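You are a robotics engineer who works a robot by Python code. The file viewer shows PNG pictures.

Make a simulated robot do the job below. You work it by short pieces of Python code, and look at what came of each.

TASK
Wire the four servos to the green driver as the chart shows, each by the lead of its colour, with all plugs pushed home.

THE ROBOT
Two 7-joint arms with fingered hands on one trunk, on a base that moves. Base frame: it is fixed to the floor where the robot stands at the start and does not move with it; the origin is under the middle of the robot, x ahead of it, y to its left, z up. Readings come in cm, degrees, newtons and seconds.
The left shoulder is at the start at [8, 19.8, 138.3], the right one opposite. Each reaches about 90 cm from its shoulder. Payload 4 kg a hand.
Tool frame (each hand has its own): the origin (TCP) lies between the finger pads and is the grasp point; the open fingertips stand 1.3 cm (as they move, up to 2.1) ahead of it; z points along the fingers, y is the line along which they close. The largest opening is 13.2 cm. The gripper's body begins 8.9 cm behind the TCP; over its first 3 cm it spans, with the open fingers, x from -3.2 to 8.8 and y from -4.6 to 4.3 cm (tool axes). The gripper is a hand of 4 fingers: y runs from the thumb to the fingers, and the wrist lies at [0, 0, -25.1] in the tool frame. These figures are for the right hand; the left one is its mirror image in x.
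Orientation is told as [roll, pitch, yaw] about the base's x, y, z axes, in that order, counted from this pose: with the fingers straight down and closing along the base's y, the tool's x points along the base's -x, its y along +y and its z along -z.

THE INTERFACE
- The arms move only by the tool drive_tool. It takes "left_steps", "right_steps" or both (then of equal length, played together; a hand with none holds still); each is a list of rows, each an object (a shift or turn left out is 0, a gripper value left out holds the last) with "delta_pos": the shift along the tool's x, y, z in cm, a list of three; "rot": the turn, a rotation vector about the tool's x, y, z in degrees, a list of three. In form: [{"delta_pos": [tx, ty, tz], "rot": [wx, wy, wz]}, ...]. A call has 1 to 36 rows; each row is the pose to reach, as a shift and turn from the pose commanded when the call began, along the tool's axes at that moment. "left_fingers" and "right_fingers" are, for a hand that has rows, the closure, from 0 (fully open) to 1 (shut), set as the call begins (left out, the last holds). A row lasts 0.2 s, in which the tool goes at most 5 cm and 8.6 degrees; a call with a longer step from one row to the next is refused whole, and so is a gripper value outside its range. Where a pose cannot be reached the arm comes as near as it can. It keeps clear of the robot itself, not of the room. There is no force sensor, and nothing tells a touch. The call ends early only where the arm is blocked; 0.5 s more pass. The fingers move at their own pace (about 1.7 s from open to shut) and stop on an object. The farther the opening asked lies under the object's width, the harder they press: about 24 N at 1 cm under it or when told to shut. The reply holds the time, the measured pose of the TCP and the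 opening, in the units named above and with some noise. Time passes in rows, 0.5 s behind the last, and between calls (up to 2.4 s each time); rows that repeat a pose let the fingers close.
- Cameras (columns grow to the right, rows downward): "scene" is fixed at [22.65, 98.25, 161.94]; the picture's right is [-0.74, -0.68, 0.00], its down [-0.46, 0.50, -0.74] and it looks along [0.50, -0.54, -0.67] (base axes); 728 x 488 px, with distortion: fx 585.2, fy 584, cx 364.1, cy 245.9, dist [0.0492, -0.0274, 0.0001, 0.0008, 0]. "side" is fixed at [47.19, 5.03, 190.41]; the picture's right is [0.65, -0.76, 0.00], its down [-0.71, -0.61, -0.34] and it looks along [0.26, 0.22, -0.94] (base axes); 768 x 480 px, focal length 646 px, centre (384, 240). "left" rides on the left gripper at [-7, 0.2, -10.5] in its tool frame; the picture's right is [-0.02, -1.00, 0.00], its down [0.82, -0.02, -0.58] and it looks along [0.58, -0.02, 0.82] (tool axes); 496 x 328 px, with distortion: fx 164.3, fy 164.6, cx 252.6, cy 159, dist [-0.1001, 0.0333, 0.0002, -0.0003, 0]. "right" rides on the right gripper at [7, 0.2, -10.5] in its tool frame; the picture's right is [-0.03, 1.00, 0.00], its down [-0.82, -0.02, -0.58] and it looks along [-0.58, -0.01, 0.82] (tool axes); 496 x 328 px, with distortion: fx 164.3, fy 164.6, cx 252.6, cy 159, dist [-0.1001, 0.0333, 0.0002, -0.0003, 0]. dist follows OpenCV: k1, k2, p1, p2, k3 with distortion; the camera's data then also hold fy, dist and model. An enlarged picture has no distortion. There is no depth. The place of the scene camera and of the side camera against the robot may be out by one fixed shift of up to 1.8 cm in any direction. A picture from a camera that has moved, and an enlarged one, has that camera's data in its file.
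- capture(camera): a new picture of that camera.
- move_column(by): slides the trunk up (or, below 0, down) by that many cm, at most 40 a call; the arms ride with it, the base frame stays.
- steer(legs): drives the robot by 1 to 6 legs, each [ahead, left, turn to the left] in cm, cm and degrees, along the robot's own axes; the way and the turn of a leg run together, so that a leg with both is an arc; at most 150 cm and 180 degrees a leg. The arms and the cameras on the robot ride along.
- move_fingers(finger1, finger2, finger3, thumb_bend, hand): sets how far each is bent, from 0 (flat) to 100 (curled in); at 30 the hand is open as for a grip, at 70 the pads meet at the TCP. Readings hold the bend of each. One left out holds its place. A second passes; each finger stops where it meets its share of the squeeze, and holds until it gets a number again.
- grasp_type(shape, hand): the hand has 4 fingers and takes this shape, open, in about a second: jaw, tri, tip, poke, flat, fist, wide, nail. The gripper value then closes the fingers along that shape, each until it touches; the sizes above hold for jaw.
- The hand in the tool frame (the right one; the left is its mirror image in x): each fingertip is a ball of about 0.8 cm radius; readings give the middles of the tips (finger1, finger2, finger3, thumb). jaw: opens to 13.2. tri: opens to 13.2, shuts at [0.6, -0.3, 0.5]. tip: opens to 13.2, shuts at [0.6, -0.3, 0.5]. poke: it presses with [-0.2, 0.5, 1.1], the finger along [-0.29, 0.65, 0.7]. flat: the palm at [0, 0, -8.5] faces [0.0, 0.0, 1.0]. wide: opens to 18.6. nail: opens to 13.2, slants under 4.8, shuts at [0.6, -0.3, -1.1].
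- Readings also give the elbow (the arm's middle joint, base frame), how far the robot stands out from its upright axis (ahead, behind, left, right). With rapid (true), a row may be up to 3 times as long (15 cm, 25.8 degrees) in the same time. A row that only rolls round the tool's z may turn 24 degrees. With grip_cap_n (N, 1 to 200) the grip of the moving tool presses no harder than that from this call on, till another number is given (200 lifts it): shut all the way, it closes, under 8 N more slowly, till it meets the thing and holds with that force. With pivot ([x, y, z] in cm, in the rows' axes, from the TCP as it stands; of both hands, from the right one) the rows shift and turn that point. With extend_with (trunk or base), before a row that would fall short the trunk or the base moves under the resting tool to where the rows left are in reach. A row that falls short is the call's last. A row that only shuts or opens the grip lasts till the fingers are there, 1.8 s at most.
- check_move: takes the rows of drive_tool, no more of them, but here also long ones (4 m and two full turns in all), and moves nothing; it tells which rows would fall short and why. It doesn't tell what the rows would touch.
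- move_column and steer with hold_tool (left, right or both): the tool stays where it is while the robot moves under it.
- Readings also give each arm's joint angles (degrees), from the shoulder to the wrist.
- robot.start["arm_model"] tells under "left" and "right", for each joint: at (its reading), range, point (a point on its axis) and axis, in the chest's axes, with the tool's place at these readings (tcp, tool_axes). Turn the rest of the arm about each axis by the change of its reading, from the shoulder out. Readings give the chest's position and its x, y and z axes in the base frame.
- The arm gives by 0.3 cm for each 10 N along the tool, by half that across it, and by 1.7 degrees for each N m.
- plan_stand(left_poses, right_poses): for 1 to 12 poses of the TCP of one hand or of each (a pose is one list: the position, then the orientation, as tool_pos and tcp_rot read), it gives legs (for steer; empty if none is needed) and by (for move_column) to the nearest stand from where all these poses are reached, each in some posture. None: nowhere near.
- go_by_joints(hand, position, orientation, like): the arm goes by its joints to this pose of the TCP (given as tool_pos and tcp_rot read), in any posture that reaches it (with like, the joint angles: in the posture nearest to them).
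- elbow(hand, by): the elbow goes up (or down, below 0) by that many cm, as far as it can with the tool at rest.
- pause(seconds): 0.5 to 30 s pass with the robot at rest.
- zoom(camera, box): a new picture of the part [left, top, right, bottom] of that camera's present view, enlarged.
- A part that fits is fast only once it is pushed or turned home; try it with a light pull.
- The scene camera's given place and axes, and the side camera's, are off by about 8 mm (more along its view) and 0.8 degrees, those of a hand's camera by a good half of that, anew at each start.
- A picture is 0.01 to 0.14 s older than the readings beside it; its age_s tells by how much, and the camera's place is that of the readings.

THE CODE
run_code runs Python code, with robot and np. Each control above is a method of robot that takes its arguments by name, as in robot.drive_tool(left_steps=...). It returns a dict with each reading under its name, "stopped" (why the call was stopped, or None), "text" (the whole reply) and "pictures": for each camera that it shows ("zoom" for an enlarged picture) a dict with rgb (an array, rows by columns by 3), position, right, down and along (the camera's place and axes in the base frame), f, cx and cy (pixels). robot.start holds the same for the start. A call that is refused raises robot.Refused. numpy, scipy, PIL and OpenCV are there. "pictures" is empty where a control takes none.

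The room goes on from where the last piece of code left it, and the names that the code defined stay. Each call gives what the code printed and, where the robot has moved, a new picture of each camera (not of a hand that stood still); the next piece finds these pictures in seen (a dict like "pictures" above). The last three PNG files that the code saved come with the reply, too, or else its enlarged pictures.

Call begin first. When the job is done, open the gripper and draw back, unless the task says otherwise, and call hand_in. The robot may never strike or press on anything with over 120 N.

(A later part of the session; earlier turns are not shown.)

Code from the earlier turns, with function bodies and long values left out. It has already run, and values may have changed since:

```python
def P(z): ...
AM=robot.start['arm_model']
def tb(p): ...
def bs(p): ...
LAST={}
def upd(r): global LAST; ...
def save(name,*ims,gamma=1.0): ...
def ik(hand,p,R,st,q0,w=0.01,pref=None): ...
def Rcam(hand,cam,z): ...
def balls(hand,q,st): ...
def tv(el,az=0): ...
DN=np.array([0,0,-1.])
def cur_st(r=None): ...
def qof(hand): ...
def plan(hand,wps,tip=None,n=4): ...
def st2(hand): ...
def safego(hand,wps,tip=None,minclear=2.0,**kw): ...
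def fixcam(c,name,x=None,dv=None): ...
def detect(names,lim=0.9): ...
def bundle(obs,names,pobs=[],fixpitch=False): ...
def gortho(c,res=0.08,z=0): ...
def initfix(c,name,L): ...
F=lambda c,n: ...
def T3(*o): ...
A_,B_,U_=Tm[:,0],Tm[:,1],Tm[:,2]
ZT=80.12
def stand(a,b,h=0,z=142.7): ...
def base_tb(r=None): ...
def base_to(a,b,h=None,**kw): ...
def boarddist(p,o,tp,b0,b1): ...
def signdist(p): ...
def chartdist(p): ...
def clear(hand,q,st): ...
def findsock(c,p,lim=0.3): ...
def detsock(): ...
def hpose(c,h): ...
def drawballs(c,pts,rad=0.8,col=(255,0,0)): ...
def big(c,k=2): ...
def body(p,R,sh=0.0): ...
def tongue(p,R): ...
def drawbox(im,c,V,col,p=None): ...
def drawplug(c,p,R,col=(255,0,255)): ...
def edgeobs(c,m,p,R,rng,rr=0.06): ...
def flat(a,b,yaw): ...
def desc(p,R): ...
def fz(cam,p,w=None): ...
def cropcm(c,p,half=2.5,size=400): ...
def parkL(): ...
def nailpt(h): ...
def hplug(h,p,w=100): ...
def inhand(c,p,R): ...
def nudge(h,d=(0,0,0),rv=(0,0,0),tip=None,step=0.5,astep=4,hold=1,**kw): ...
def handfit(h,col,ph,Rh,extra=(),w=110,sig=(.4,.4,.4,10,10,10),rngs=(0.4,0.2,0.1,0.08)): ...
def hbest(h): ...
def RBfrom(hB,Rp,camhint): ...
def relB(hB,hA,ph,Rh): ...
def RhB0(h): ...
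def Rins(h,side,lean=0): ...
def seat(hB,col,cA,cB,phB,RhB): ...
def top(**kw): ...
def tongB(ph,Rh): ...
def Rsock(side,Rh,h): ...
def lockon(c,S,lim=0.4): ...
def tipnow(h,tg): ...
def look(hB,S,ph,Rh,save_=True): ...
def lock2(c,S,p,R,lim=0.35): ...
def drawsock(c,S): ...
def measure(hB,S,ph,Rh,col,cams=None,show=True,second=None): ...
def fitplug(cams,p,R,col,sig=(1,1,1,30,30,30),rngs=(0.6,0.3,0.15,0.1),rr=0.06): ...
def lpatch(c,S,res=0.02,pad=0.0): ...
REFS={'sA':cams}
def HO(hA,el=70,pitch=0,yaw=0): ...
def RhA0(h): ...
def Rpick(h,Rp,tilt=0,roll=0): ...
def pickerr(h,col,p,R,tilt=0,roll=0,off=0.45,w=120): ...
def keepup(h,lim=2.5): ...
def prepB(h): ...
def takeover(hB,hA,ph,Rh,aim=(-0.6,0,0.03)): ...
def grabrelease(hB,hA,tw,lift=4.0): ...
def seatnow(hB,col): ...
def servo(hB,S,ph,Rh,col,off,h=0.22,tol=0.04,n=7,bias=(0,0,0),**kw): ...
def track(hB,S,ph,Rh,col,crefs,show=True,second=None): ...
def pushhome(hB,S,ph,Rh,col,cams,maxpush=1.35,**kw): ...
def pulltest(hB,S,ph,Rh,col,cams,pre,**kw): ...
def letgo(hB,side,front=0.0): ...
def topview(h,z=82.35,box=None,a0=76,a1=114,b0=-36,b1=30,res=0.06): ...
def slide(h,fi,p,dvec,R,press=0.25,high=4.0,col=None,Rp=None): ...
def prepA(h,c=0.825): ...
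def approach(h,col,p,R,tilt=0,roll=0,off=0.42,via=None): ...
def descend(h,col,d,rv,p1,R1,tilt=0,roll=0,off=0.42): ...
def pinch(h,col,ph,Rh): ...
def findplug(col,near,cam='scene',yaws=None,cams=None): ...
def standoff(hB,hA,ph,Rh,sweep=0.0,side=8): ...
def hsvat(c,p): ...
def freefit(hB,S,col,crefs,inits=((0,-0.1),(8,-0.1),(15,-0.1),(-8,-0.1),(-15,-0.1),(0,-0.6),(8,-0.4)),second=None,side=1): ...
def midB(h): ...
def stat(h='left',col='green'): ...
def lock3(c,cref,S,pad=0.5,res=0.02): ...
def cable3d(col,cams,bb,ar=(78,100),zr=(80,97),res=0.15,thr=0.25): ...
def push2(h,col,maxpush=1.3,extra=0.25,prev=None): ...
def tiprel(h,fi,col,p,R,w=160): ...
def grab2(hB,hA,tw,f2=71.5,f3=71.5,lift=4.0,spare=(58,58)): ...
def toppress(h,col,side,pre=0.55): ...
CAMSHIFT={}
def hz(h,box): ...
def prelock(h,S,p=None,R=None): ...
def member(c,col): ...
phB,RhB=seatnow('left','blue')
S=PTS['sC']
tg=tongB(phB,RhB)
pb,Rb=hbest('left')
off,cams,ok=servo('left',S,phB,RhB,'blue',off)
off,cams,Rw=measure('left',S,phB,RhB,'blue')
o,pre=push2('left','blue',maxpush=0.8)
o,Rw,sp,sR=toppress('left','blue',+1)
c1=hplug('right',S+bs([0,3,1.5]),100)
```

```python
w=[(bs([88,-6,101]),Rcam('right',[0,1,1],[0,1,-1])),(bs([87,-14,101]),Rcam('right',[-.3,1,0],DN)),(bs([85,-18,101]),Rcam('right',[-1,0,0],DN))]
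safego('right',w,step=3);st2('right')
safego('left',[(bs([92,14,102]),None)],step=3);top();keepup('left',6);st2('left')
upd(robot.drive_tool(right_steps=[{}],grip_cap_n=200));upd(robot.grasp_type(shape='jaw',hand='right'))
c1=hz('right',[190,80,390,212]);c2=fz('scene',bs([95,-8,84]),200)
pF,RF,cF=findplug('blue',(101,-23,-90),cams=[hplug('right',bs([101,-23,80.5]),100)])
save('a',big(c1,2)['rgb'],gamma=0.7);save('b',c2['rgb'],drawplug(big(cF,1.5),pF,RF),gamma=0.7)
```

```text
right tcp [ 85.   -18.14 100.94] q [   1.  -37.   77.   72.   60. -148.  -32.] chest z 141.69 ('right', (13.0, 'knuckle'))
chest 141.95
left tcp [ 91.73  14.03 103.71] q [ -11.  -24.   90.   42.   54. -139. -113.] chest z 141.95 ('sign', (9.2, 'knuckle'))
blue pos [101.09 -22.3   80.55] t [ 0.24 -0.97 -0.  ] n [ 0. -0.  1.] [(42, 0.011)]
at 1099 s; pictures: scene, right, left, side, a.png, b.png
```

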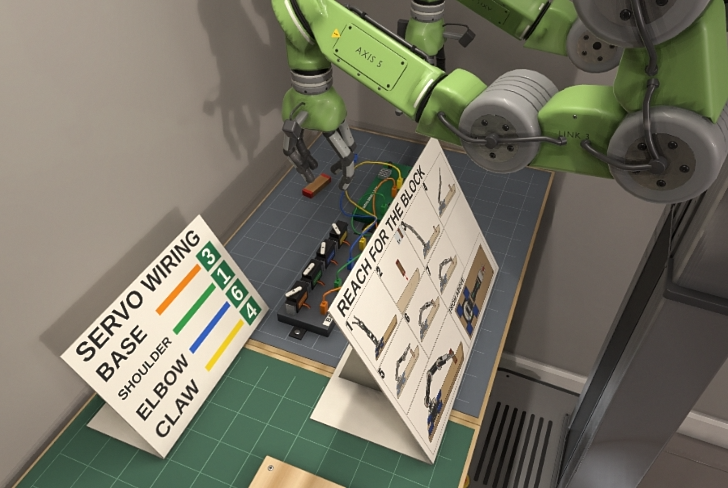

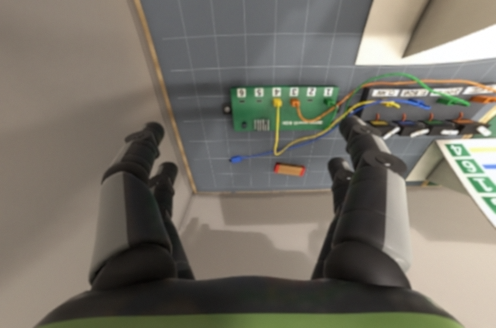

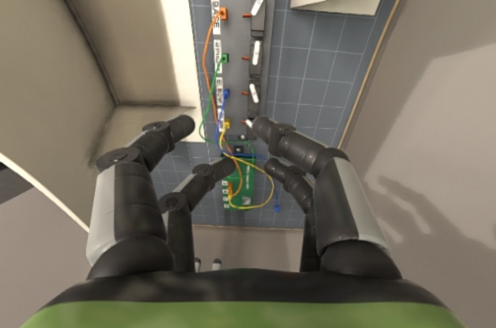

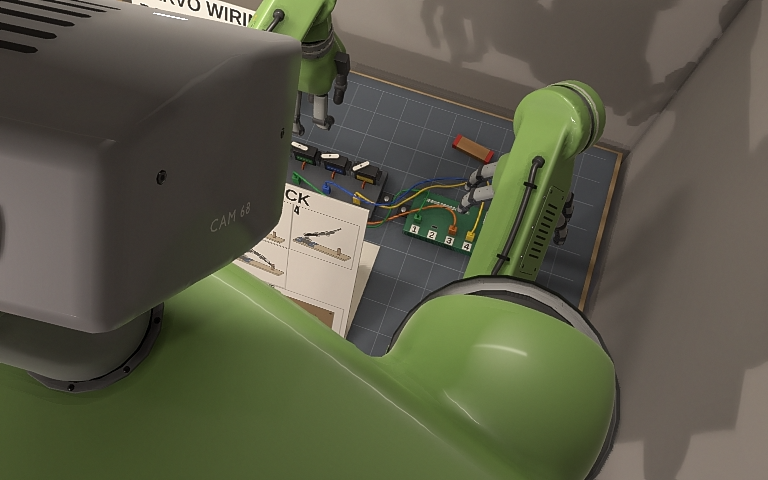

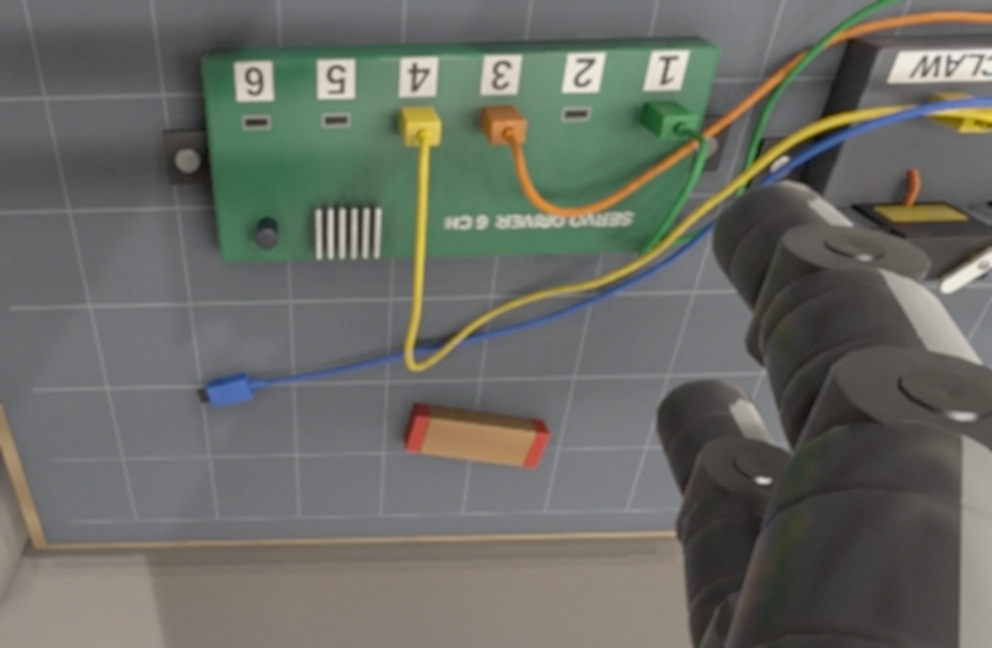

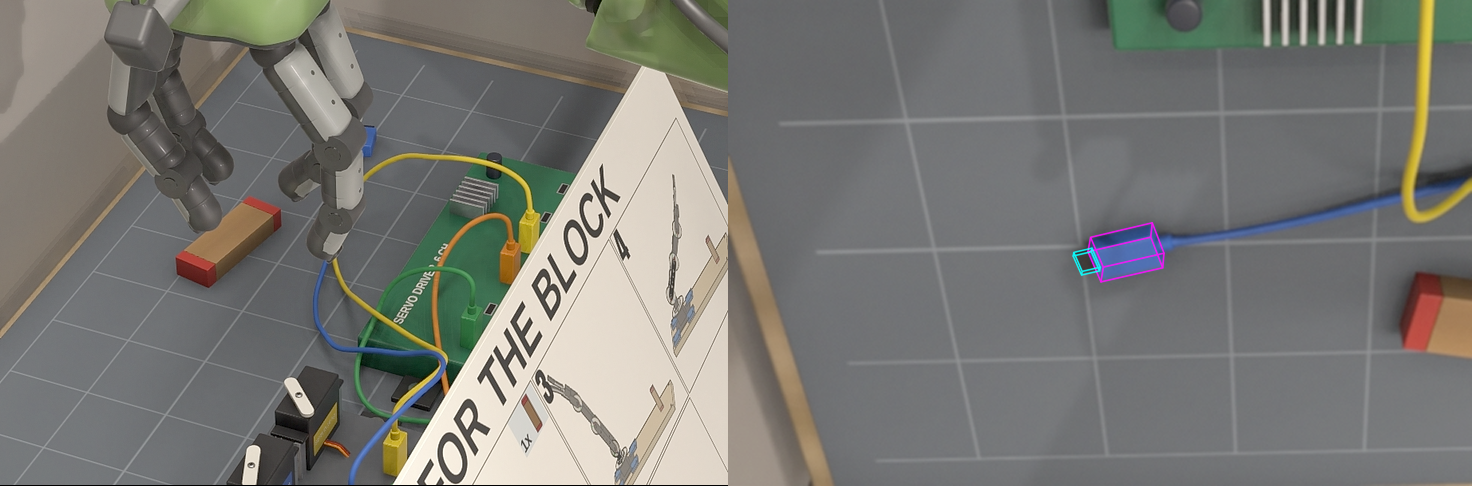

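```python
def armarm(ql,qr,st):
    bl,br=balls('left',ql,st),balls('right',qr,st)
    return min((round(float(np.linalg.norm(p-q)-r1-r2),1),w1,w2) for p,r1,w1 in bl for q,r2,w2 in br)
TILT=6;RP=Rpick('left',RF,TILT,0);tgt=pF+0.42*RF[:,0];tgt[2]=ZT
RR=Rcam('right',[-1,0,0],DN)
for (ba,bb,hd,zz) in [(48.5,-3,-10,136),(48.5,-3,-14,138),(48.5,-3,-18,138),(48.5,-2,-22,139),(48.5,0,-25,139),(48.5,2,-30,139)]:
    st=stand(ba,bb,hd,z=zz);q=np.array([-20,0,70,10,30,-100,-110.]);o=[]
    for dz in (11,0):
        q,e=ik('left',tgt+[0,0,dz]-RP@nailpt('left'),RP,st,q);o.append((q.copy(),e))
    print((ba,bb,hd,zz),q.round(0),round(e,2),clear('left',q,st))
    for pr,Rr in [((84,-27,96),RR),((82,-26,92),Rcam('right',[-1,0,0],tv(100)))]:
        qr,er=ik('right',bs(pr),Rr,st,np.array([0,-40,80,60,50,-130,-30.]))
        print('     right',pr,qr.round(0),round(er,2),min(clear('right',qr,st).items(),key=lambda x:x[1][0]),min(armarm(x[0],qr,st) for x in o))
```

```text
(48.5, -3, -10, 136) [ -32.   43.   16.   11.   26.  -78. -104.] 0.0 {'sign': (7.7, 'arm2'), 'chart': (38.0, 'arm3'), 'back': (7.3, 'knuckle'), 'right': (9.1, 'knuckle')}
     right (84, -27, 96) [  -4.  -47.   88.   68.   55. -141.  -41.] 0.0 ('right', (4.2, 'knuckle')) (5.6, 'arm4', 'palm')
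     right (82, -26, 92) [  -6.  -43.   88.   56.   57. -144.  -36.] 0.0 ('right', (5.2, 'knuckle')) (2.8, 'arm4', 'wrist')
(48.5, -3, -14, 138) [ -28.   39.   19.   10.   25.  -76. -105.] 0.0 {'sign': (8.6, 'arm2'), 'chart': (38.1, 'arm3'), 'back': (7.3, 'knuckle'), 'right': (9.1, 'knuckle')}
     right (84, -27, 96) [  -9.  -42.   84.   66.   52. -137.  -43.] 0.0 ('right', (4.2, 'knuckle')) (5.6, 'arm4', 'palm')
     right (82, -26, 92) [ -11.  -37.   82.   54.   54. -141.  -38.] 0.0 ('right', (5.2, 'knuckle')) (2.8, 'arm4', 'wrist')
(48.5, -3, -18, 138) [ -24.   31.   31.    9.   26.  -77. -104.] 0.0 {'sign': (7.7, 'arm2'), 'chart': (37.9, 'arm3'), 'back': (7.3, 'knuckle'), 'right': (9.1, 'knuckle')}
     right (84, -27, 96) [ -13.  -38.   83.   62.   52. -137.  -43.] 0.0 ('right', (4.2, 'knuckle')) (5.7, 'arm4', 'palm')
     right (82, -26, 92) [ -15.  -32.   81.   51.   54. -141.  -38.] 0.0 ('right', (5.2, 'knuckle')) (2.9, 'arm4', 'wrist')
(48.5, -2, -22, 139) [ -21.   29.   32.    9.   25.  -76. -103.] 0.0 {'sign': (8.2, 'arm2'), 'chart': (37.8, 'arm3'), 'back': (7.3, 'knuckle'), 'right': (9.1, 'knuckle')}
     right (84, -27, 96) [ -16.  -33.   79.   60.   51. -135.  -45.] 0.0 ('right', (4.2, 'knuckle')) (5.8, 'arm4', 'palm')
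     right (82, -26, 92) [ -18.  -27.   76.   49.   53. -139.  -41.] 0.0 ('right', (5.2, 'knuckle')) (3.0, 'arm4', 'wrist')
(48.5, 0, -25, 139) [ -20.   30.   30.    9.   25.  -76. -102.] 0.0 {'sign': (8.4, 'arm2'), 'chart': (37.3, 'arm3'), 'back': (7.3, 'knuckle'), 'right': (9.1, 'knuckle')}
     right (84, -27, 96) [ -16.  -29.   78.   57.   51. -135.  -48.] 0.0 ('right', (4.2, 'knuckle')) (6.0, 'arm4', 'palm')
     right (82, -26, 92) [ -18.  -23.   74.   48.   52. -139.  -44.] 0.0 ('right', (5.2, 'knuckle')) (3.2, 'arm4', 'wrist')
(48.5, 2, -30, 139) [ -16.   28.   32.    9.   25.  -76. -100.] 0.0 {'sign': (8.3, 'arm2'), 'chart': (36.8, 'arm3'), 'back': (7.3, 'knuckle'), 'right': (9.1, 'knuckle')}
     right (84, -27, 96) [ -18.  -22.   74.   54.   50. -135.  -51.] 0.0 ('right', (4.2, 'knuckle')) (6.3, 'arm4', 'palm')
     right (82, -26, 92) [ -20.  -16.   70.   45.   51. -139.  -47.] 0.0 ('right', (5.2, 'knuckle')) (3.4, 'arm4', 'wrist')
at 1099 s; pictures: none, as the robot has not moved
```

```python
c=fixcam(P(robot.zoom(camera='scene',box=[440,240,728,488])),'scene');save('a',big(c,1.5)['rgb'],gamma=0.45)
print(c['rgb'].shape,base_tb(),tb(c['position']))
print(robot.start['text'][:1500] if 'text' in robot.start else '')
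for (ba,bb,hd,zz) in [(46,3,-30,136),(46,3,-30,134),(45,3,-35,136),(44,3,-35,134),(46,1,-25,134)]:
    st=stand(ba,bb,hd,z=zz);q=np.array([-20,0,70,10,30,-100,-110.]);o=[]
    for dz in (11,0):
        q,e=ik('left',tgt+[0,0,dz]-RP@nailpt('left'),RP,st,q);o.append((q.copy(),e))
    print((ba,bb,hd,zz),q.round(0),round(e,2),clear('left',q,st),clear('left',o[0][0],st)['sign'])
```

```text
(485, 728, 3) [44.61  3.33 -1.28] [ 55.93  83.41 159.14]
time: 0.0
left_tool_pos: [41.59, 37.29, 105.35]
left_tcp_rot: [0.1, 0.1, 0.0]
left_opening: 13.19
left_shape: jaw
left_bend: [30.0, 30.0, 30.0, 30.0]
left_fingertips: [[-1.79, 7.34, 0.55], [1.85, 7.35, 0.55], [1.77, -7.38, 0.55], [-1.8, -7.5, 0.47]]
left_joint angles: [27.6, -28.8, 95.2, 50.2, 68.9, -158.2, 131.3]
left_elbow: [15.71, 23.67, 120.28]
right_tool_pos: [45.04, -8.76, 101.67]
right_tcp_rot: [-0.1, 0.0, 0.0]
right_opening: 13.18
right_shape: jaw
right_bend: [30.0, 30.0, 30.0, 30.0]
right_fingertips: [[1.84, 7.41, 0.48], [-1.86, 7.44, 0.47], [-1.82, -7.4, 0.55], [1.84, -7.4, 0.54]]
right_joint angles: [-16.5, -20.5, 74.5, 64.1, 105.8, 163.9, 32.3]
right_elbow: [17.45, -17.06, 115.43]
trunk travel left (down, up): [-79.3, 4.7]
robot x, y, heading: [0.16, -0.08, 0.1]
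stands out: [51.1, 27.5, 45.6, 28.1]
chest position: [0.25, 0.04, 138.37]
chest axes: [[1.0, 0.0, -0.0017], [0.0, 1.0, -0.0006], [0.0017, 0.0006, 1.0]]
(46, 3, -30, 136) [ -15.   35.   29.    9.   26.  -79. -100.] 0.0 {'sign': (6.8, 'arm2'), 'chart': (36.9, 'arm3'), 'back': (7.3, 'knuckle'), 'right': (9.1, 'knuckle')} (9.3, 'arm2')
(46, 3, -30, 134) [-15.  31.  36.   8.  27. -83. -99.] 0.0 {'sign': (5.1, 'arm2'), 'chart': (36.5, 'arm3'), 'back': (7.3, 'knuckle'), 'right': (9.1, 'knuckle')} (7.8, 'arm2')
(45, 3, -35, 136) [  -9.   29.   36.    8.   26.  -80. -101.] 0.0 {'sign': (6.2, 'arm2'), 'chart': (37.1, 'arm3'), 'back': (7.3, 'knuckle'), 'right': (9.1, 'knuckle')} (8.9, 'arm2')
(44, 3, -35, 134) [  -8.   29.   38.    8.   28.  -83. -100.] 0.0 {'sign': (4.9, 'arm2'), 'chart': (37.1, 'arm3'), 'back': (7.3, 'knuckle'), 'right': (9.1, 'knuckle')} (7.8, 'arm2')
(46, 1, -25, 134) [ -18.   33.   33.    8.   27.  -83. -100.] 0.0 {'sign': (5.3, 'arm2'), 'chart': (37.0, 'arm3'), 'back': (7.3, 'knuckle'), 'right': (9.1, 'knuckle')} (8.1, 'arm2')
at 1099 s; pictures: a.png
```

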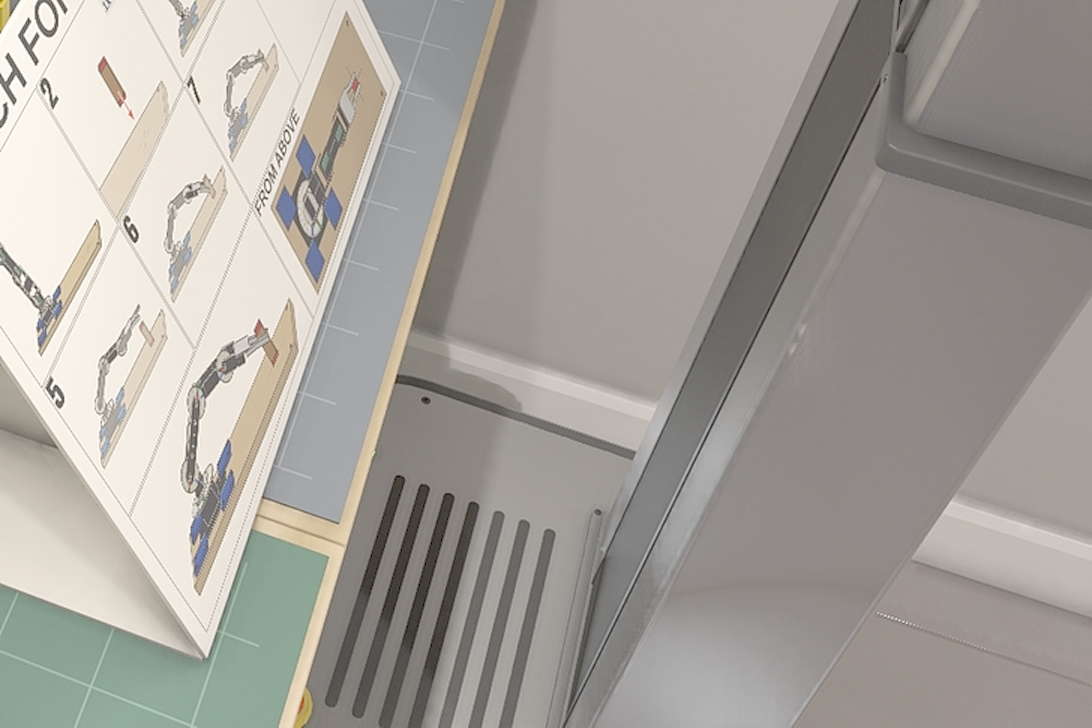

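```python
import inspect
from PIL import Image
r=robot.capture(camera='scene');Image.fromarray(r['pictures']['scene']['rgb']).save('a.png')
r=robot.capture(camera='side');Image.fromarray(r['pictures']['side']['rgb']).save('b.png')
r=robot.capture(camera='right');Image.fromarray(r['pictures']['right']['rgb']).resize((992,656)).save('c.png')
print(r['text'])
st2('left');st2('right');print(base_tb())
```

```text
taken
left tcp [ 91.75  14.02 103.73] q [ -11.  -24.   90.   42.   54. -139. -113.] chest z 141.93 ('sign', (9.2, 'knuckle'))
right tcp [ 85.02 -18.09 102.99] q [   1.  -40.   85.   68.   60. -148.  -32.] chest z 141.93 ('right', (13.1, 'knuckle'))
[44.61  3.33 -1.28]
at 1099 s; pictures: a.png, b.png, c.png
```

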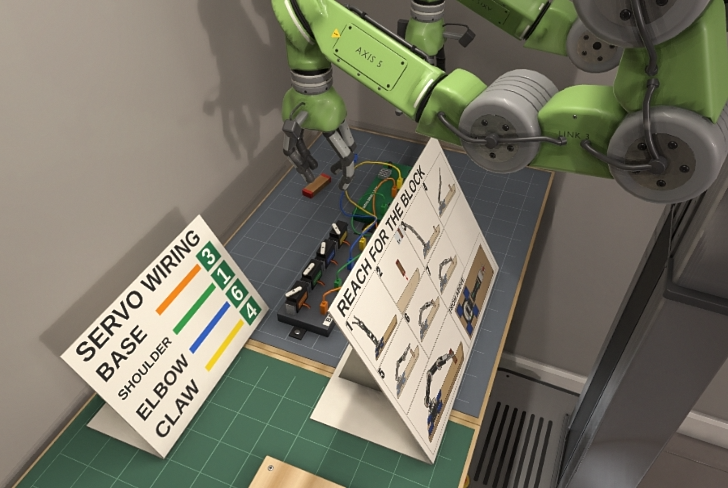

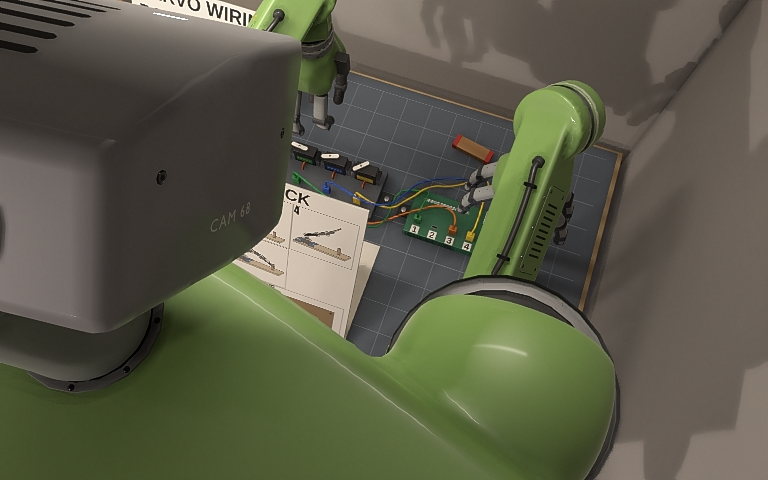

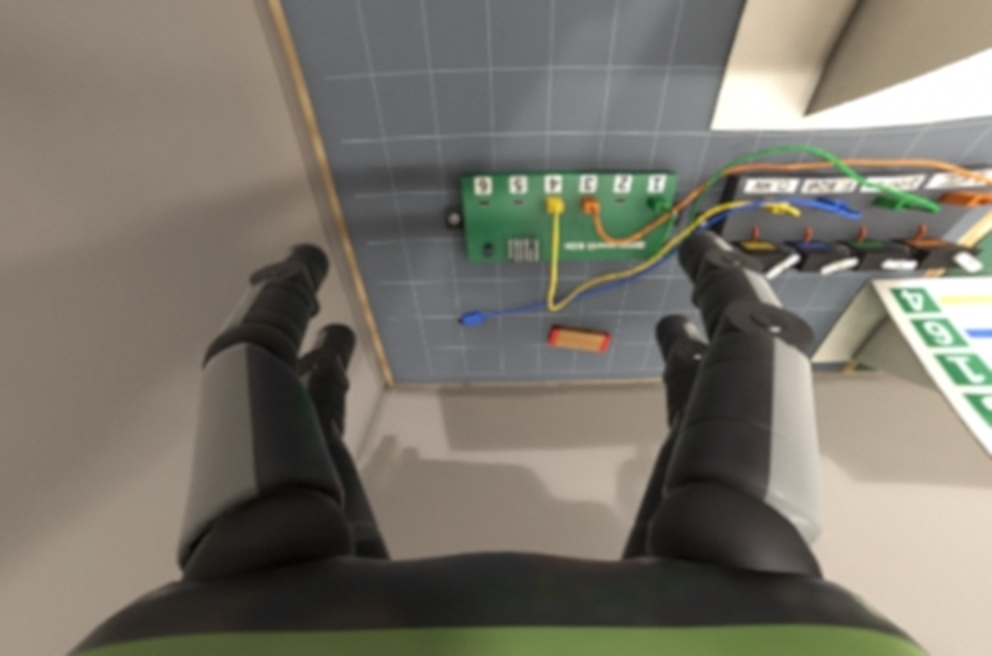

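```python
print(LAST['trunk travel left (down, up)'], tb(pF), tb(RF[:,0]), tb(tgt), tb(RP[:,0]),tb(RP[:,2]))
print([k for k in LAST.keys()])
RL0=Rcam('left',[0,1,0],DN);RR0=Rcam('right',[-1,0,0],DN)
pl=bs([98,0,101]);pr=bs([84,-24,100])
ql,qr=qof('left'),qof('right')
for s in np.linspace(0,1,7):
    x=np.array([44.6,3.3,-1.3,141.9])*(1-s)+s*np.array([46,3,-30,141.9])
    st=stand(*x)
    ql,el=ik('left',pl,RL0,st,ql);qr,er=ik('right',pr,RR0,st,qr)
    print(x.round(1),ql.round(0),round(el,2),min(clear('left',ql,st).items(),key=lambda x:x[1][0]),qr.round(0),round(er,2),min(clear('right',qr,st).items(),key=lambda x:x[1][0]),armarm(ql,qr,st))
for z in [139,136]:
    st=stand(46,3,-30,z)
    ql,el=ik('left',pl,RL0,st,ql);qr,er=ik('right',pr,RR0,st,qr)
    print(z,ql.round(0),round(el,2),min(clear('left',ql,st).items(),key=lambda x:x[1][0]),qr.round(0),round(er,2),min(clear('right',qr,st).items(),key=lambda x:x[1][0]),armarm(ql,qr,st))
```

```text
[-82.9, 1.1] [101.09 -22.3   80.55] [ 0.24 -0.97 -0.  ] [101.19 -22.71  80.12] [ 0.24 -0.97  0.1 ] [ 0.02 -0.1  -0.99]
['stopped', 'text', 'time', 'left_tool_pos', 'left_tcp_rot', 'left_opening', 'left_shape', 'left_bend', 'left_fingertips', 'left_joint angles', 'left_elbow', 'right_tool_pos', 'right_tcp_rot', 'right_opening', 'right_shape', 'right_bend', 'right_fingertips', 'right_joint angles', 'right_elbow', 'trunk travel left (down, up)', 'robot x, y, heading', 'stands out', 'chest position', 'chest axes', 'pictures']
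[ 44.6   3.3  -1.3 141.9] [ -25.   10.   63.   28.   44. -126. -109.] 0.0 ('sign', (10.9, 'arm3')) [  12.  -37.   76.   72.   57. -144.  -46.] 0.0 ('right', (7.2, 'knuckle')) (16.8, 'wrist', 'wrist')
[ 44.8   3.2  -6.1 141.9] [ -21.    3.   68.   30.   46. -128. -108.] 0.0 ('sign', (10.5, 'arm3')) [   5.  -34.   75.   69.   56. -143.  -45.] 0.0 ('right', (7.2, 'knuckle')) (16.8, 'wrist', 'wrist')
[ 45.1   3.2 -10.9 141.9] [ -16.   -3.   73.   33.   47. -129. -106.] 0.0 ('sign', (10.1, 'arm3')) [  -1.  -31.   75.   66.   56. -143.  -44.] 0.0 ('right', (7.2, 'knuckle')) (16.8, 'wrist', 'wrist')
[ 45.3   3.2 -15.6 141.9] [ -11.   -9.   77.   36.   48. -131. -106.] 0.0 ('sign', (9.8, 'arm3')) [  -6.  -27.   73.   63.   56. -142.  -44.] 0.0 ('right', (7.2, 'knuckle')) (16.8, 'wrist', 'wrist')
[ 45.5   3.1 -20.4 141.9] [  -6.  -16.   80.   40.   48. -132. -105.] 0.0 ('sign', (9.6, 'arm3')) [ -12.  -23.   72.   60.   55. -142.  -43.] 0.0 ('right', (7.2, 'knuckle')) (16.8, 'wrist', 'wrist')
[ 45.8   3.1 -25.2 141.9] [  -0.  -21.   83.   43.   49. -133. -105.] 0.0 ('sign', (9.3, 'arm3')) [ -17.  -19.   70.   58.   55. -141.  -44.] 0.0 ('right', (7.2, 'knuckle')) (16.8, 'wrist', 'wrist')
[ 46.    3.  -30.  141.9] [   5.  -27.   86.   47.   50. -134. -106.] 0.0 ('sign', (9.2, 'arm3')) [ -22.  -14.   68.   55.   54. -140.  -44.] 0.0 ('right', (7.2, 'knuckle')) (16.8, 'wrist', 'wrist')
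139 [   5.  -28.   92.   44.   53. -139. -102.] 0.0 ('sign', (8.1, 'arm3')) [ -22.  -15.   74.   52.   58. -145.  -40.] 0.0 ('right', (7.2, 'knuckle')) (16.8, 'wrist', 'wrist')
136 [   5.  -27.   95.   44.   59. -146.  -97.] 0.0 ('sign', (6.7, 'arm3')) [ -22.  -16.   81.   48.   62. -150.  -36.] 0.0 ('right', (7.2, 'knuckle')) (16.8, 'wrist', 'wrist')
at 1099 s; pictures: none, as the robot has not moved
```

```python
prepA('left');prepB('right');upd(robot.move_fingers(thumb_bend=45,hand='right'))
safego('left',[(pl,RL0)],step=3,hold=1)
safego('right',[(pr,RR0)],step=3,hold=1)
st2('left');st2('right')
print(LAST['stands out'])
```

```text
2.15
[[1.81, -2.01, -2.82], [-1.84, 3.01, 0.52], [-1.83, -2.95, 0.47], [1.96, -4.89, 0.5]]
left tcp [ 98.19  -0.18 101.03] q [ -25.   10.   65.   26.   44. -125. -109.] chest z 142.07 ('back', (11.2, 'knuckle'))
right tcp [ 84.14 -24.08  99.87] q [  11.  -37.   76.   72.   57. -144.  -46.] chest z 142.07 ('right', (7.1, 'knuckle'))
[61.0, 27.5, 28.7, 33.7]
at 1113 s; pictures: scene, right, left, side
```

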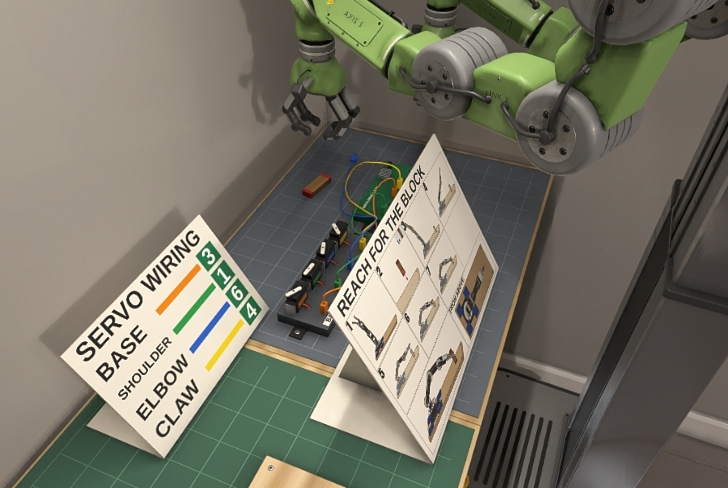

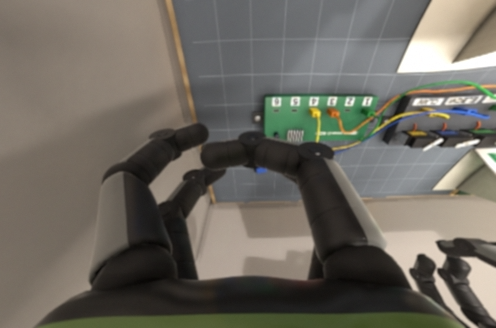

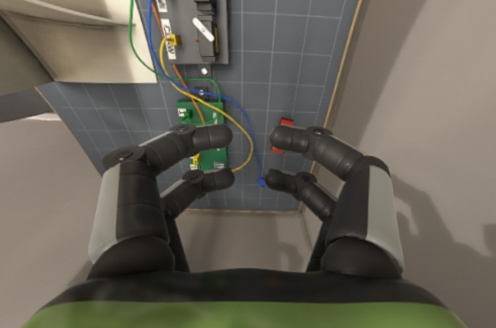

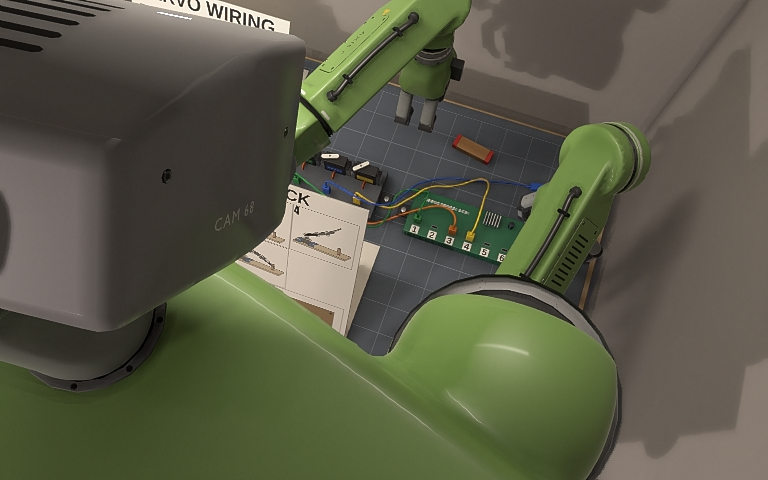

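```python
r=base_to(44.6,3.3,-15,hold_tool='both');print(r['stopped'],r['text'][:300]);st2('left');st2('right');print(LAST['stands out'],armarm(qof('left'),qof('right'),cur_st()))
```

```text
base [ 44.99   2.94 -14.98]
None time: 1116.0
left_tool_pos: [91.63, 35.07, 101.07]
left_tcp_rot: [-0.2, 0.1, 111.0]
left_opening: 2.19
left_shape: nail
left_bend: [68.0, 68.0, 69.0, 52.0]
left_fingertips: [[-1.84, 1.85, -1.01], [1.8, 1.86, -1.2], [1.8, -1.93, -1.11], [-1.89, -2.01, -1.04]]
left_joint angles: [-11.2, -7.3, 76.8, 34
left tcp [ 98.11  -0.06 101.07] q [ -11.   -7.   77.   34.   47. -130. -106.] chest z 141.7 ('sign', (10.0, 'arm3'))
right tcp [ 84.1  -23.97  99.85] q [  -6.  -26.   75.   61.   55. -142.  -44.] chest z 141.7 ('right', (7.3, 'knuckle'))
[60.4, 27.5, 27.7, 27.5] (16.7, 'wrist', 'wrist')
at 1116 s; pictures: scene, side
```

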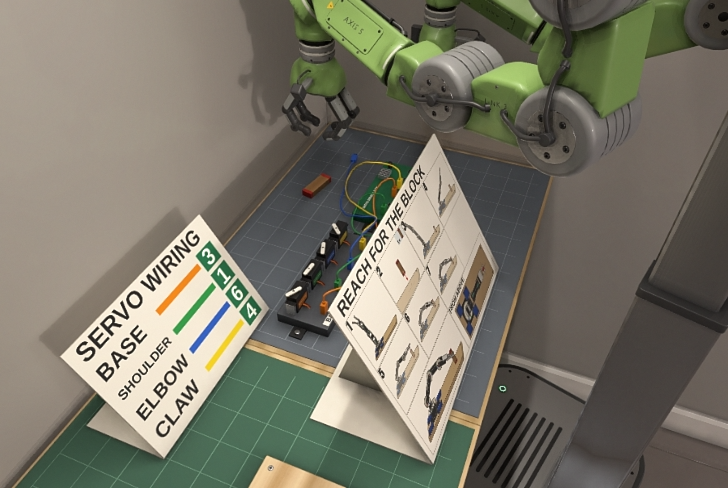

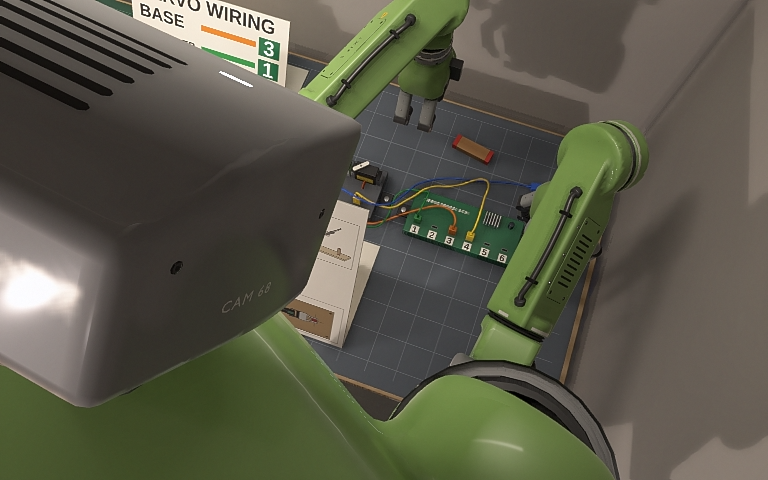

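```python
r=base_to(45.6,3.6,-30,hold_tool='both');print(r['stopped']);st2('left');st2('right');print(LAST['stands out'],armarm(qof('left'),qof('right'),cur_st()))
```

```text
base [ 44.85   3.58 -30.18]
None
left tcp [ 98.22   0.03 100.98] q [   5.  -25.   87.   43.   49. -133. -106.] chest z 141.63 ('sign', (9.4, 'arm3'))
right tcp [ 84.2  -23.93  99.77] q [ -21.  -12.   69.   51.   52. -138.  -46.] chest z 141.63 ('right', (7.4, 'knuckle'))
[55.4, 27.5, 32.1, 28.5] (16.6, 'wrist', 'wrist')
at 1119 s; pictures: scene, side
```

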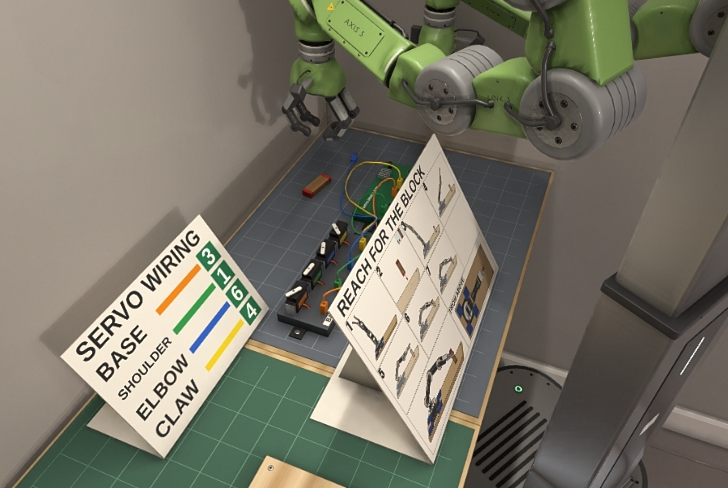

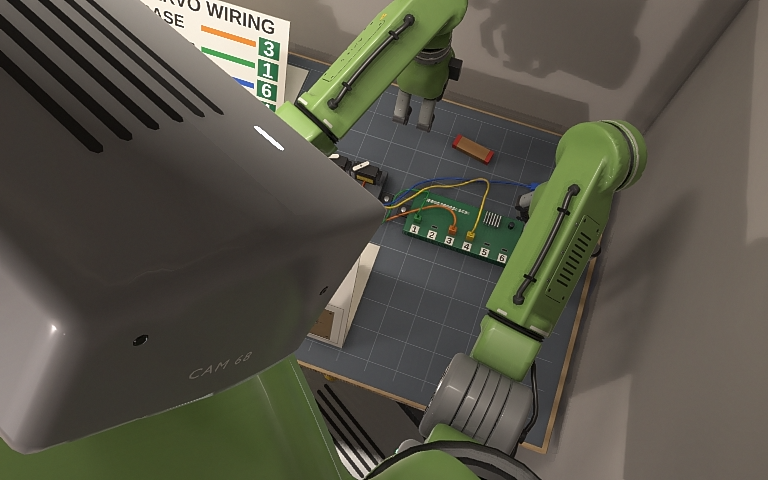

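```python
x=base_tb()
npt=nailpt('left')
for ab in [(x[0],x[1]),(46.5,3)]:
  for z in [137,135,133]:
    st=stand(ab[0],ab[1],x[2],z)
    for prr in [(82,-26,97),(80,-26,95)]:
        qr,er=ik('right',bs(prr),RR0,st,qof('right'))
        ql=qof('left');o=[]
        for pt,R in [(bs([100,-10,98]),RL0),(tgt+[0,0,11],RP),(tgt+[0,0,3],RP),(tgt,RP)]:
            ql,el=ik('left',pt-R@npt,R,st,ql);o.append((round(el,2),min(clear('left',ql,st).items(),key=lambda x:x[1][0])[1][0],armarm(ql,qr,st)[0]))
        print(np.round(ab,1),z,prr,o,ql.round(0),qr.round(0),round(er,2),min(clear('right',qr,st).items(),key=lambda x:x[1][0]))
print(AM['left']['range'])
```

```text
[44.9  3.6] 137 (82, -26, 97) [(0.0, 7.2, 11.7), (0.0, 7.3, 7.3), (0.0, 6.6, 6.7), (0.0, 7.3, 6.7)] [ -14.   44.   10.   17.   26.  -79. -101.] [ -18.  -16.   74.   52.   56. -143.  -46.] 0.0 ('right', (5.2, 'knuckle'))
[44.9  3.6] 137 (80, -26, 95) [(0.0, 7.2, 13.3), (0.0, 7.3, 8.1), (0.0, 6.6, 8.3), (0.0, 7.3, 8.2)] [ -14.   44.   10.   17.   26.  -79. -101.] [ -18.  -21.   72.   58.   54. -140.  -49.] 0.0 ('right', (5.2, 'knuckle'))
[44.9  3.6] 135 (82, -26, 97) [(0.0, 6.2, 11.7), (0.0, 6.4, 7.5), (0.0, 4.8, 6.6), (0.0, 4.9, 6.6)] [-14.  38.  20.  18.  28. -84. -99.] [ -18.  -17.   79.   50.   58. -146.  -44.] 0.0 ('right', (5.2, 'knuckle'))
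[44.9  3.6] 135 (80, -26, 95) [(0.0, 6.2, 13.3), (0.0, 6.4, 8.2), (0.0, 4.8, 8.2), (0.0, 4.9, 8.1)] [-14.  38.  20.  18.  28. -84. -99.] [ -18.  -22.   77.   56.   57. -144.  -46.] 0.0 ('right', (5.2, 'knuckle'))
[44.9  3.6] 133 (82, -26, 97) [(0.0, 5.3, 11.7), (0.0, 5.1, 7.6), (0.0, 3.1, 6.7), (0.0, 2.9, 6.6)] [-14.  34.  26.  19.  29. -89. -97.] [ -18.  -18.   84.   47.   61. -149.  -41.] 0.0 ('right', (5.2, 'knuckle'))
[44.9  3.6] 133 (80, -26, 95) [(0.0, 5.3, 13.3), (0.0, 5.1, 8.3), (0.0, 3.1, 8.1), (0.0, 2.9, 8.1)] [-14.  34.  26.  19.  29. -89. -97.] [ -18.  -23.   82.   53.   59. -147.  -43.] 0.0 ('right', (5.2, 'knuckle'))
[46.5  3. ] 137 (82, -26, 97) [(0.0, 6.9, 11.7), (0.0, 7.0, 7.6), (0.0, 5.5, 6.8), (0.0, 5.6, 6.8)] [-15.  33.  22.  19.  27. -82. -98.] [ -19.  -21.   77.   55.   57. -143.  -45.] 0.0 ('right', (5.2, 'knuckle'))
[46.5  3. ] 137 (80, -26, 95) [(0.0, 6.9, 13.4), (0.0, 7.0, 8.3), (0.0, 5.5, 8.4), (0.0, 5.6, 8.3)] [-15.  33.  22.  19.  27. -82. -98.] [ -18.  -26.   74.   61.   55. -141.  -48.] 0.0 ('right', (5.2, 'knuckle'))
[46.5  3. ] 135 (82, -26, 97) [(0.0, 5.9, 11.7), (0.0, 5.7, 7.7), (0.0, 3.8, 6.8), (0.0, 3.7, 6.8)] [-15.  30.  29.  20.  29. -87. -96.] [ -19.  -22.   82.   53.   59. -147.  -43.] 0.0 ('right', (5.2, 'knuckle'))
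[46.5  3. ] 135 (80, -26, 95) [(0.0, 5.9, 13.4), (0.0, 5.7, 8.4), (0.0, 3.8, 8.3), (0.0, 3.7, 8.3)] [-15.  30.  29.  20.  29. -87. -96.] [ -18.  -27.   79.   59.   57. -144.  -45.] 0.0 ('right', (5.2, 'knuckle'))
[46.5  3. ] 133 (82, -26, 97) [(0.0, 5.0, 11.7), (0.0, 4.4, 7.6), (0.0, 2.3, 6.9), (0.0, 1.9, 6.8)] [-15.  27.  34.  20.  30. -91. -95.] [ -19.  -23.   87.   49.   61. -149.  -40.] 0.0 ('right', (5.2, 'knuckle'))
[46.5  3. ] 133 (80, -26, 95) [(0.0, 5.0, 13.4), (0.0, 4.4, 8.5), (0.0, 2.3, 8.3), (0.0, 1.9, 8.3)] [-15.  27.  34.  20.  30. -91. -95.] [ -18.  -28.   84.   57.   60. -148.  -42.] 0.0 ('right', (5.2, 'knuckle'))
[[-107.0, 107.0], [-66.0, 124.0], [-26.0, 95.0], [2.0, 147.0], [-164.0, 164.0], [-164.0, 164.0], [-172.0, 172.0]]
at 1119 s; pictures: none, as the robot has not moved
```

```python
safego('right',[(bs([81,-25.3,98]),RR0)],step=2,hold=1)
upd(robot.move_column(by=float(137-LAST['chest position'][2]),hold_tool='both'))
r=base_to(46.0,3.3,None,hold_tool='both');print(r['stopped'])
st2('left');st2('right');print(armarm(qof('left'),qof('right'),cur_st()))
c=hz('left',pF,70) if False else None
```

```text
base [ 45.66   3.98 -29.88]
None
left tcp [ 98.23   0.11 101.16] q [   5.  -28.   90.   46.   53. -138. -102.] chest z 140.05 ('sign', (8.5, 'arm3'))
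right tcp [ 81.07 -25.28  98.22] q [ -19.  -23.   72.   61.   56. -142.  -46.] chest z 140.05 ('right', (6.0, 'knuckle'))
(19.6, 'knuckle', 'knuckle')
at 1124 s; pictures: scene, right, side
```

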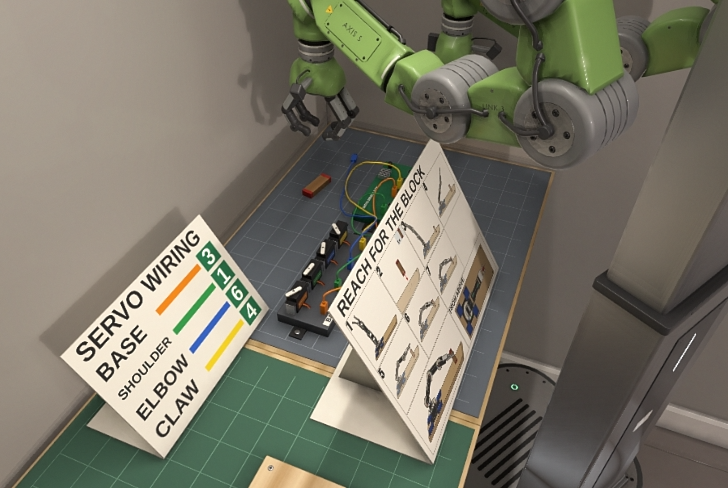

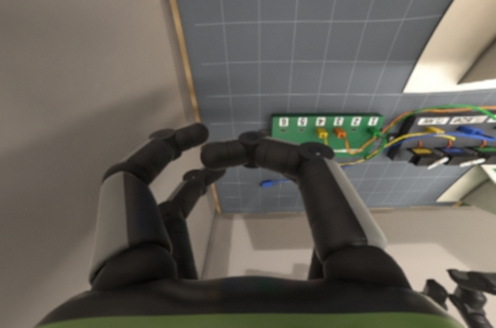

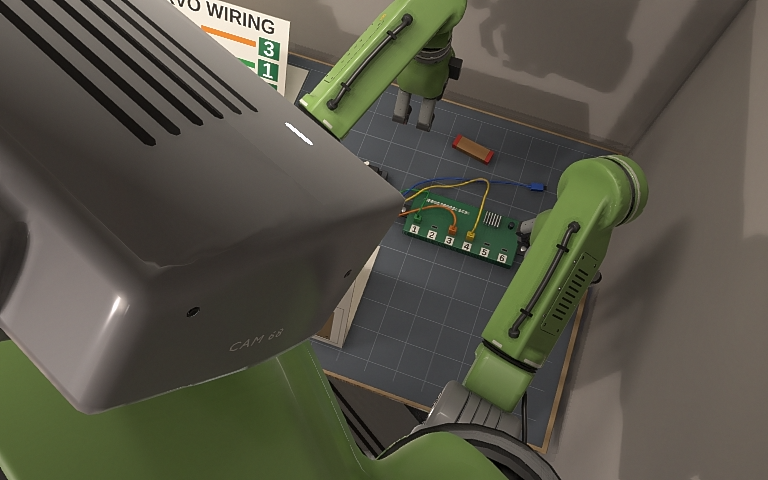

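```python
upd(robot.move_column(by=-2.5));st2('left');st2('right')
plan('left',[(bs([100.5,-11,98]),RL0),(tgt+[0,0,14],RP)],tip=nailpt('left'))
safego('left',[(bs([100.5,-11,98]),RL0),(tgt+[0,0,14],RP)],tip=nailpt('left'),step=2.5,hold=1)
st2('left');st2('right');print(armarm(qof('left'),qof('right'),cur_st()))
```

```text
left tcp [97.93  0.23 98.63] q [   5.  -28.   90.   47.   52. -138. -102.] chest z 137.57 ('sign', (6.0, 'arm3'))
right tcp [ 80.96 -25.11  95.8 ] q [ -19.  -23.   72.   61.   55. -142.  -46.] chest z 137.57 ('right', (6.2, 'knuckle'))
   [   5.  -30.   95.   40.   49. -133. -106.] 0.0 ('sign', (7.0, 'arm3'))
   [  -8.    2.   89.    2.   38. -114. -104.] 0.01 ('sign', (7.8, 'arm3'))
   [-15.  25.  60.   2.  33. -98. -91.] 0.0 ('back', (7.3, 'knuckle'))
left tcp [101.8  -24.78  94.27] q [ -16.   23.   50.   22.   38. -109.  -85.] chest z 137.27 ('back', (7.4, 'knuckle'))
right tcp [ 80.98 -25.16  95.77] q [ -19.  -23.   73.   61.   56. -143.  -46.] chest z 137.27 ('right', (6.0, 'knuckle'))
(6.7, 'arm4', 'wrist')
at 1128 s; pictures: scene, right, left, side
```

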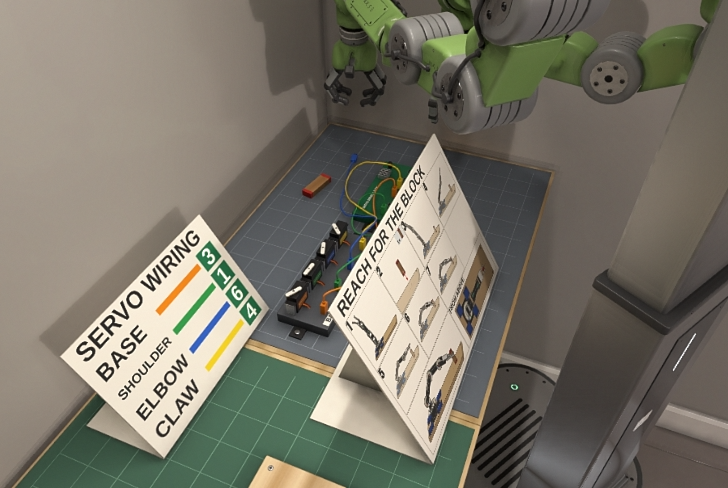

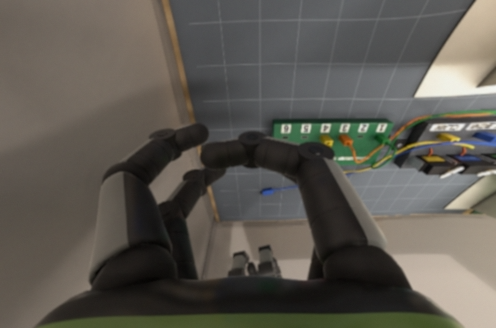

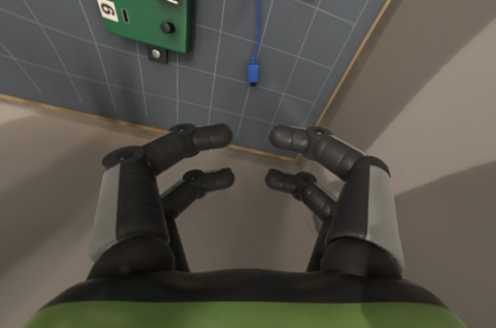

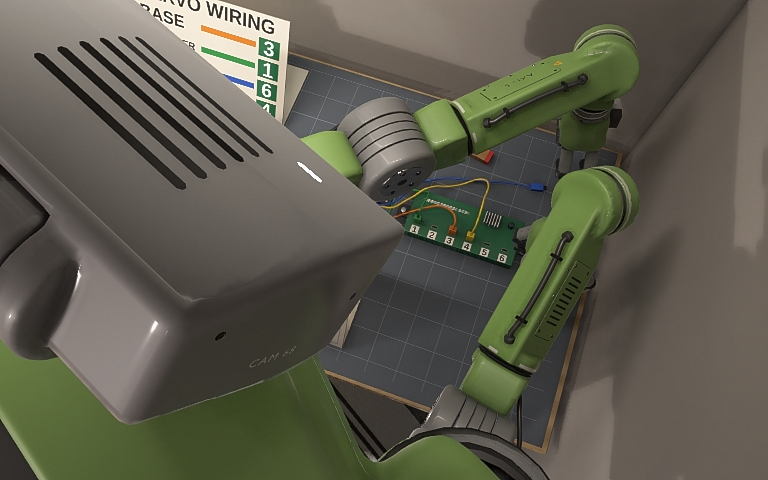

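```python
col='blue'
d,rv,c,p1,R1=approach('left',col,pF,RF,TILT,0)
print(armarm(qof('left'),qof('right'),cur_st()));st2('right')
save('a',drawplug(big(c,1.5),p1,R1),gamma=0.8)
```

```text
left tcp [101.6  -24.1   82.93] q [-15.  29.  30.  21.  29. -89. -96.] chest z 137.27 ('sign', (5.4, 'arm2'))
plug pos [101.09 -22.28  80.55] t [ 0.24 -0.97 -0.  ] n [ 0. -0.  1.] [(42, 0.005)] to go [ 0.12 -0.24 -2.93] turn [0.21 0.   0.04] height: cam 2.93 reading 2.84 size 2.91
(7.4, 'arm4', 'palm')
right tcp [ 80.98 -25.17  95.77] q [ -19.  -23.   73.   61.   56. -143.  -46.] chest z 137.27 ('right', (6.0, 'knuckle'))
at 1130 s; pictures: scene, left, side, a.png
```

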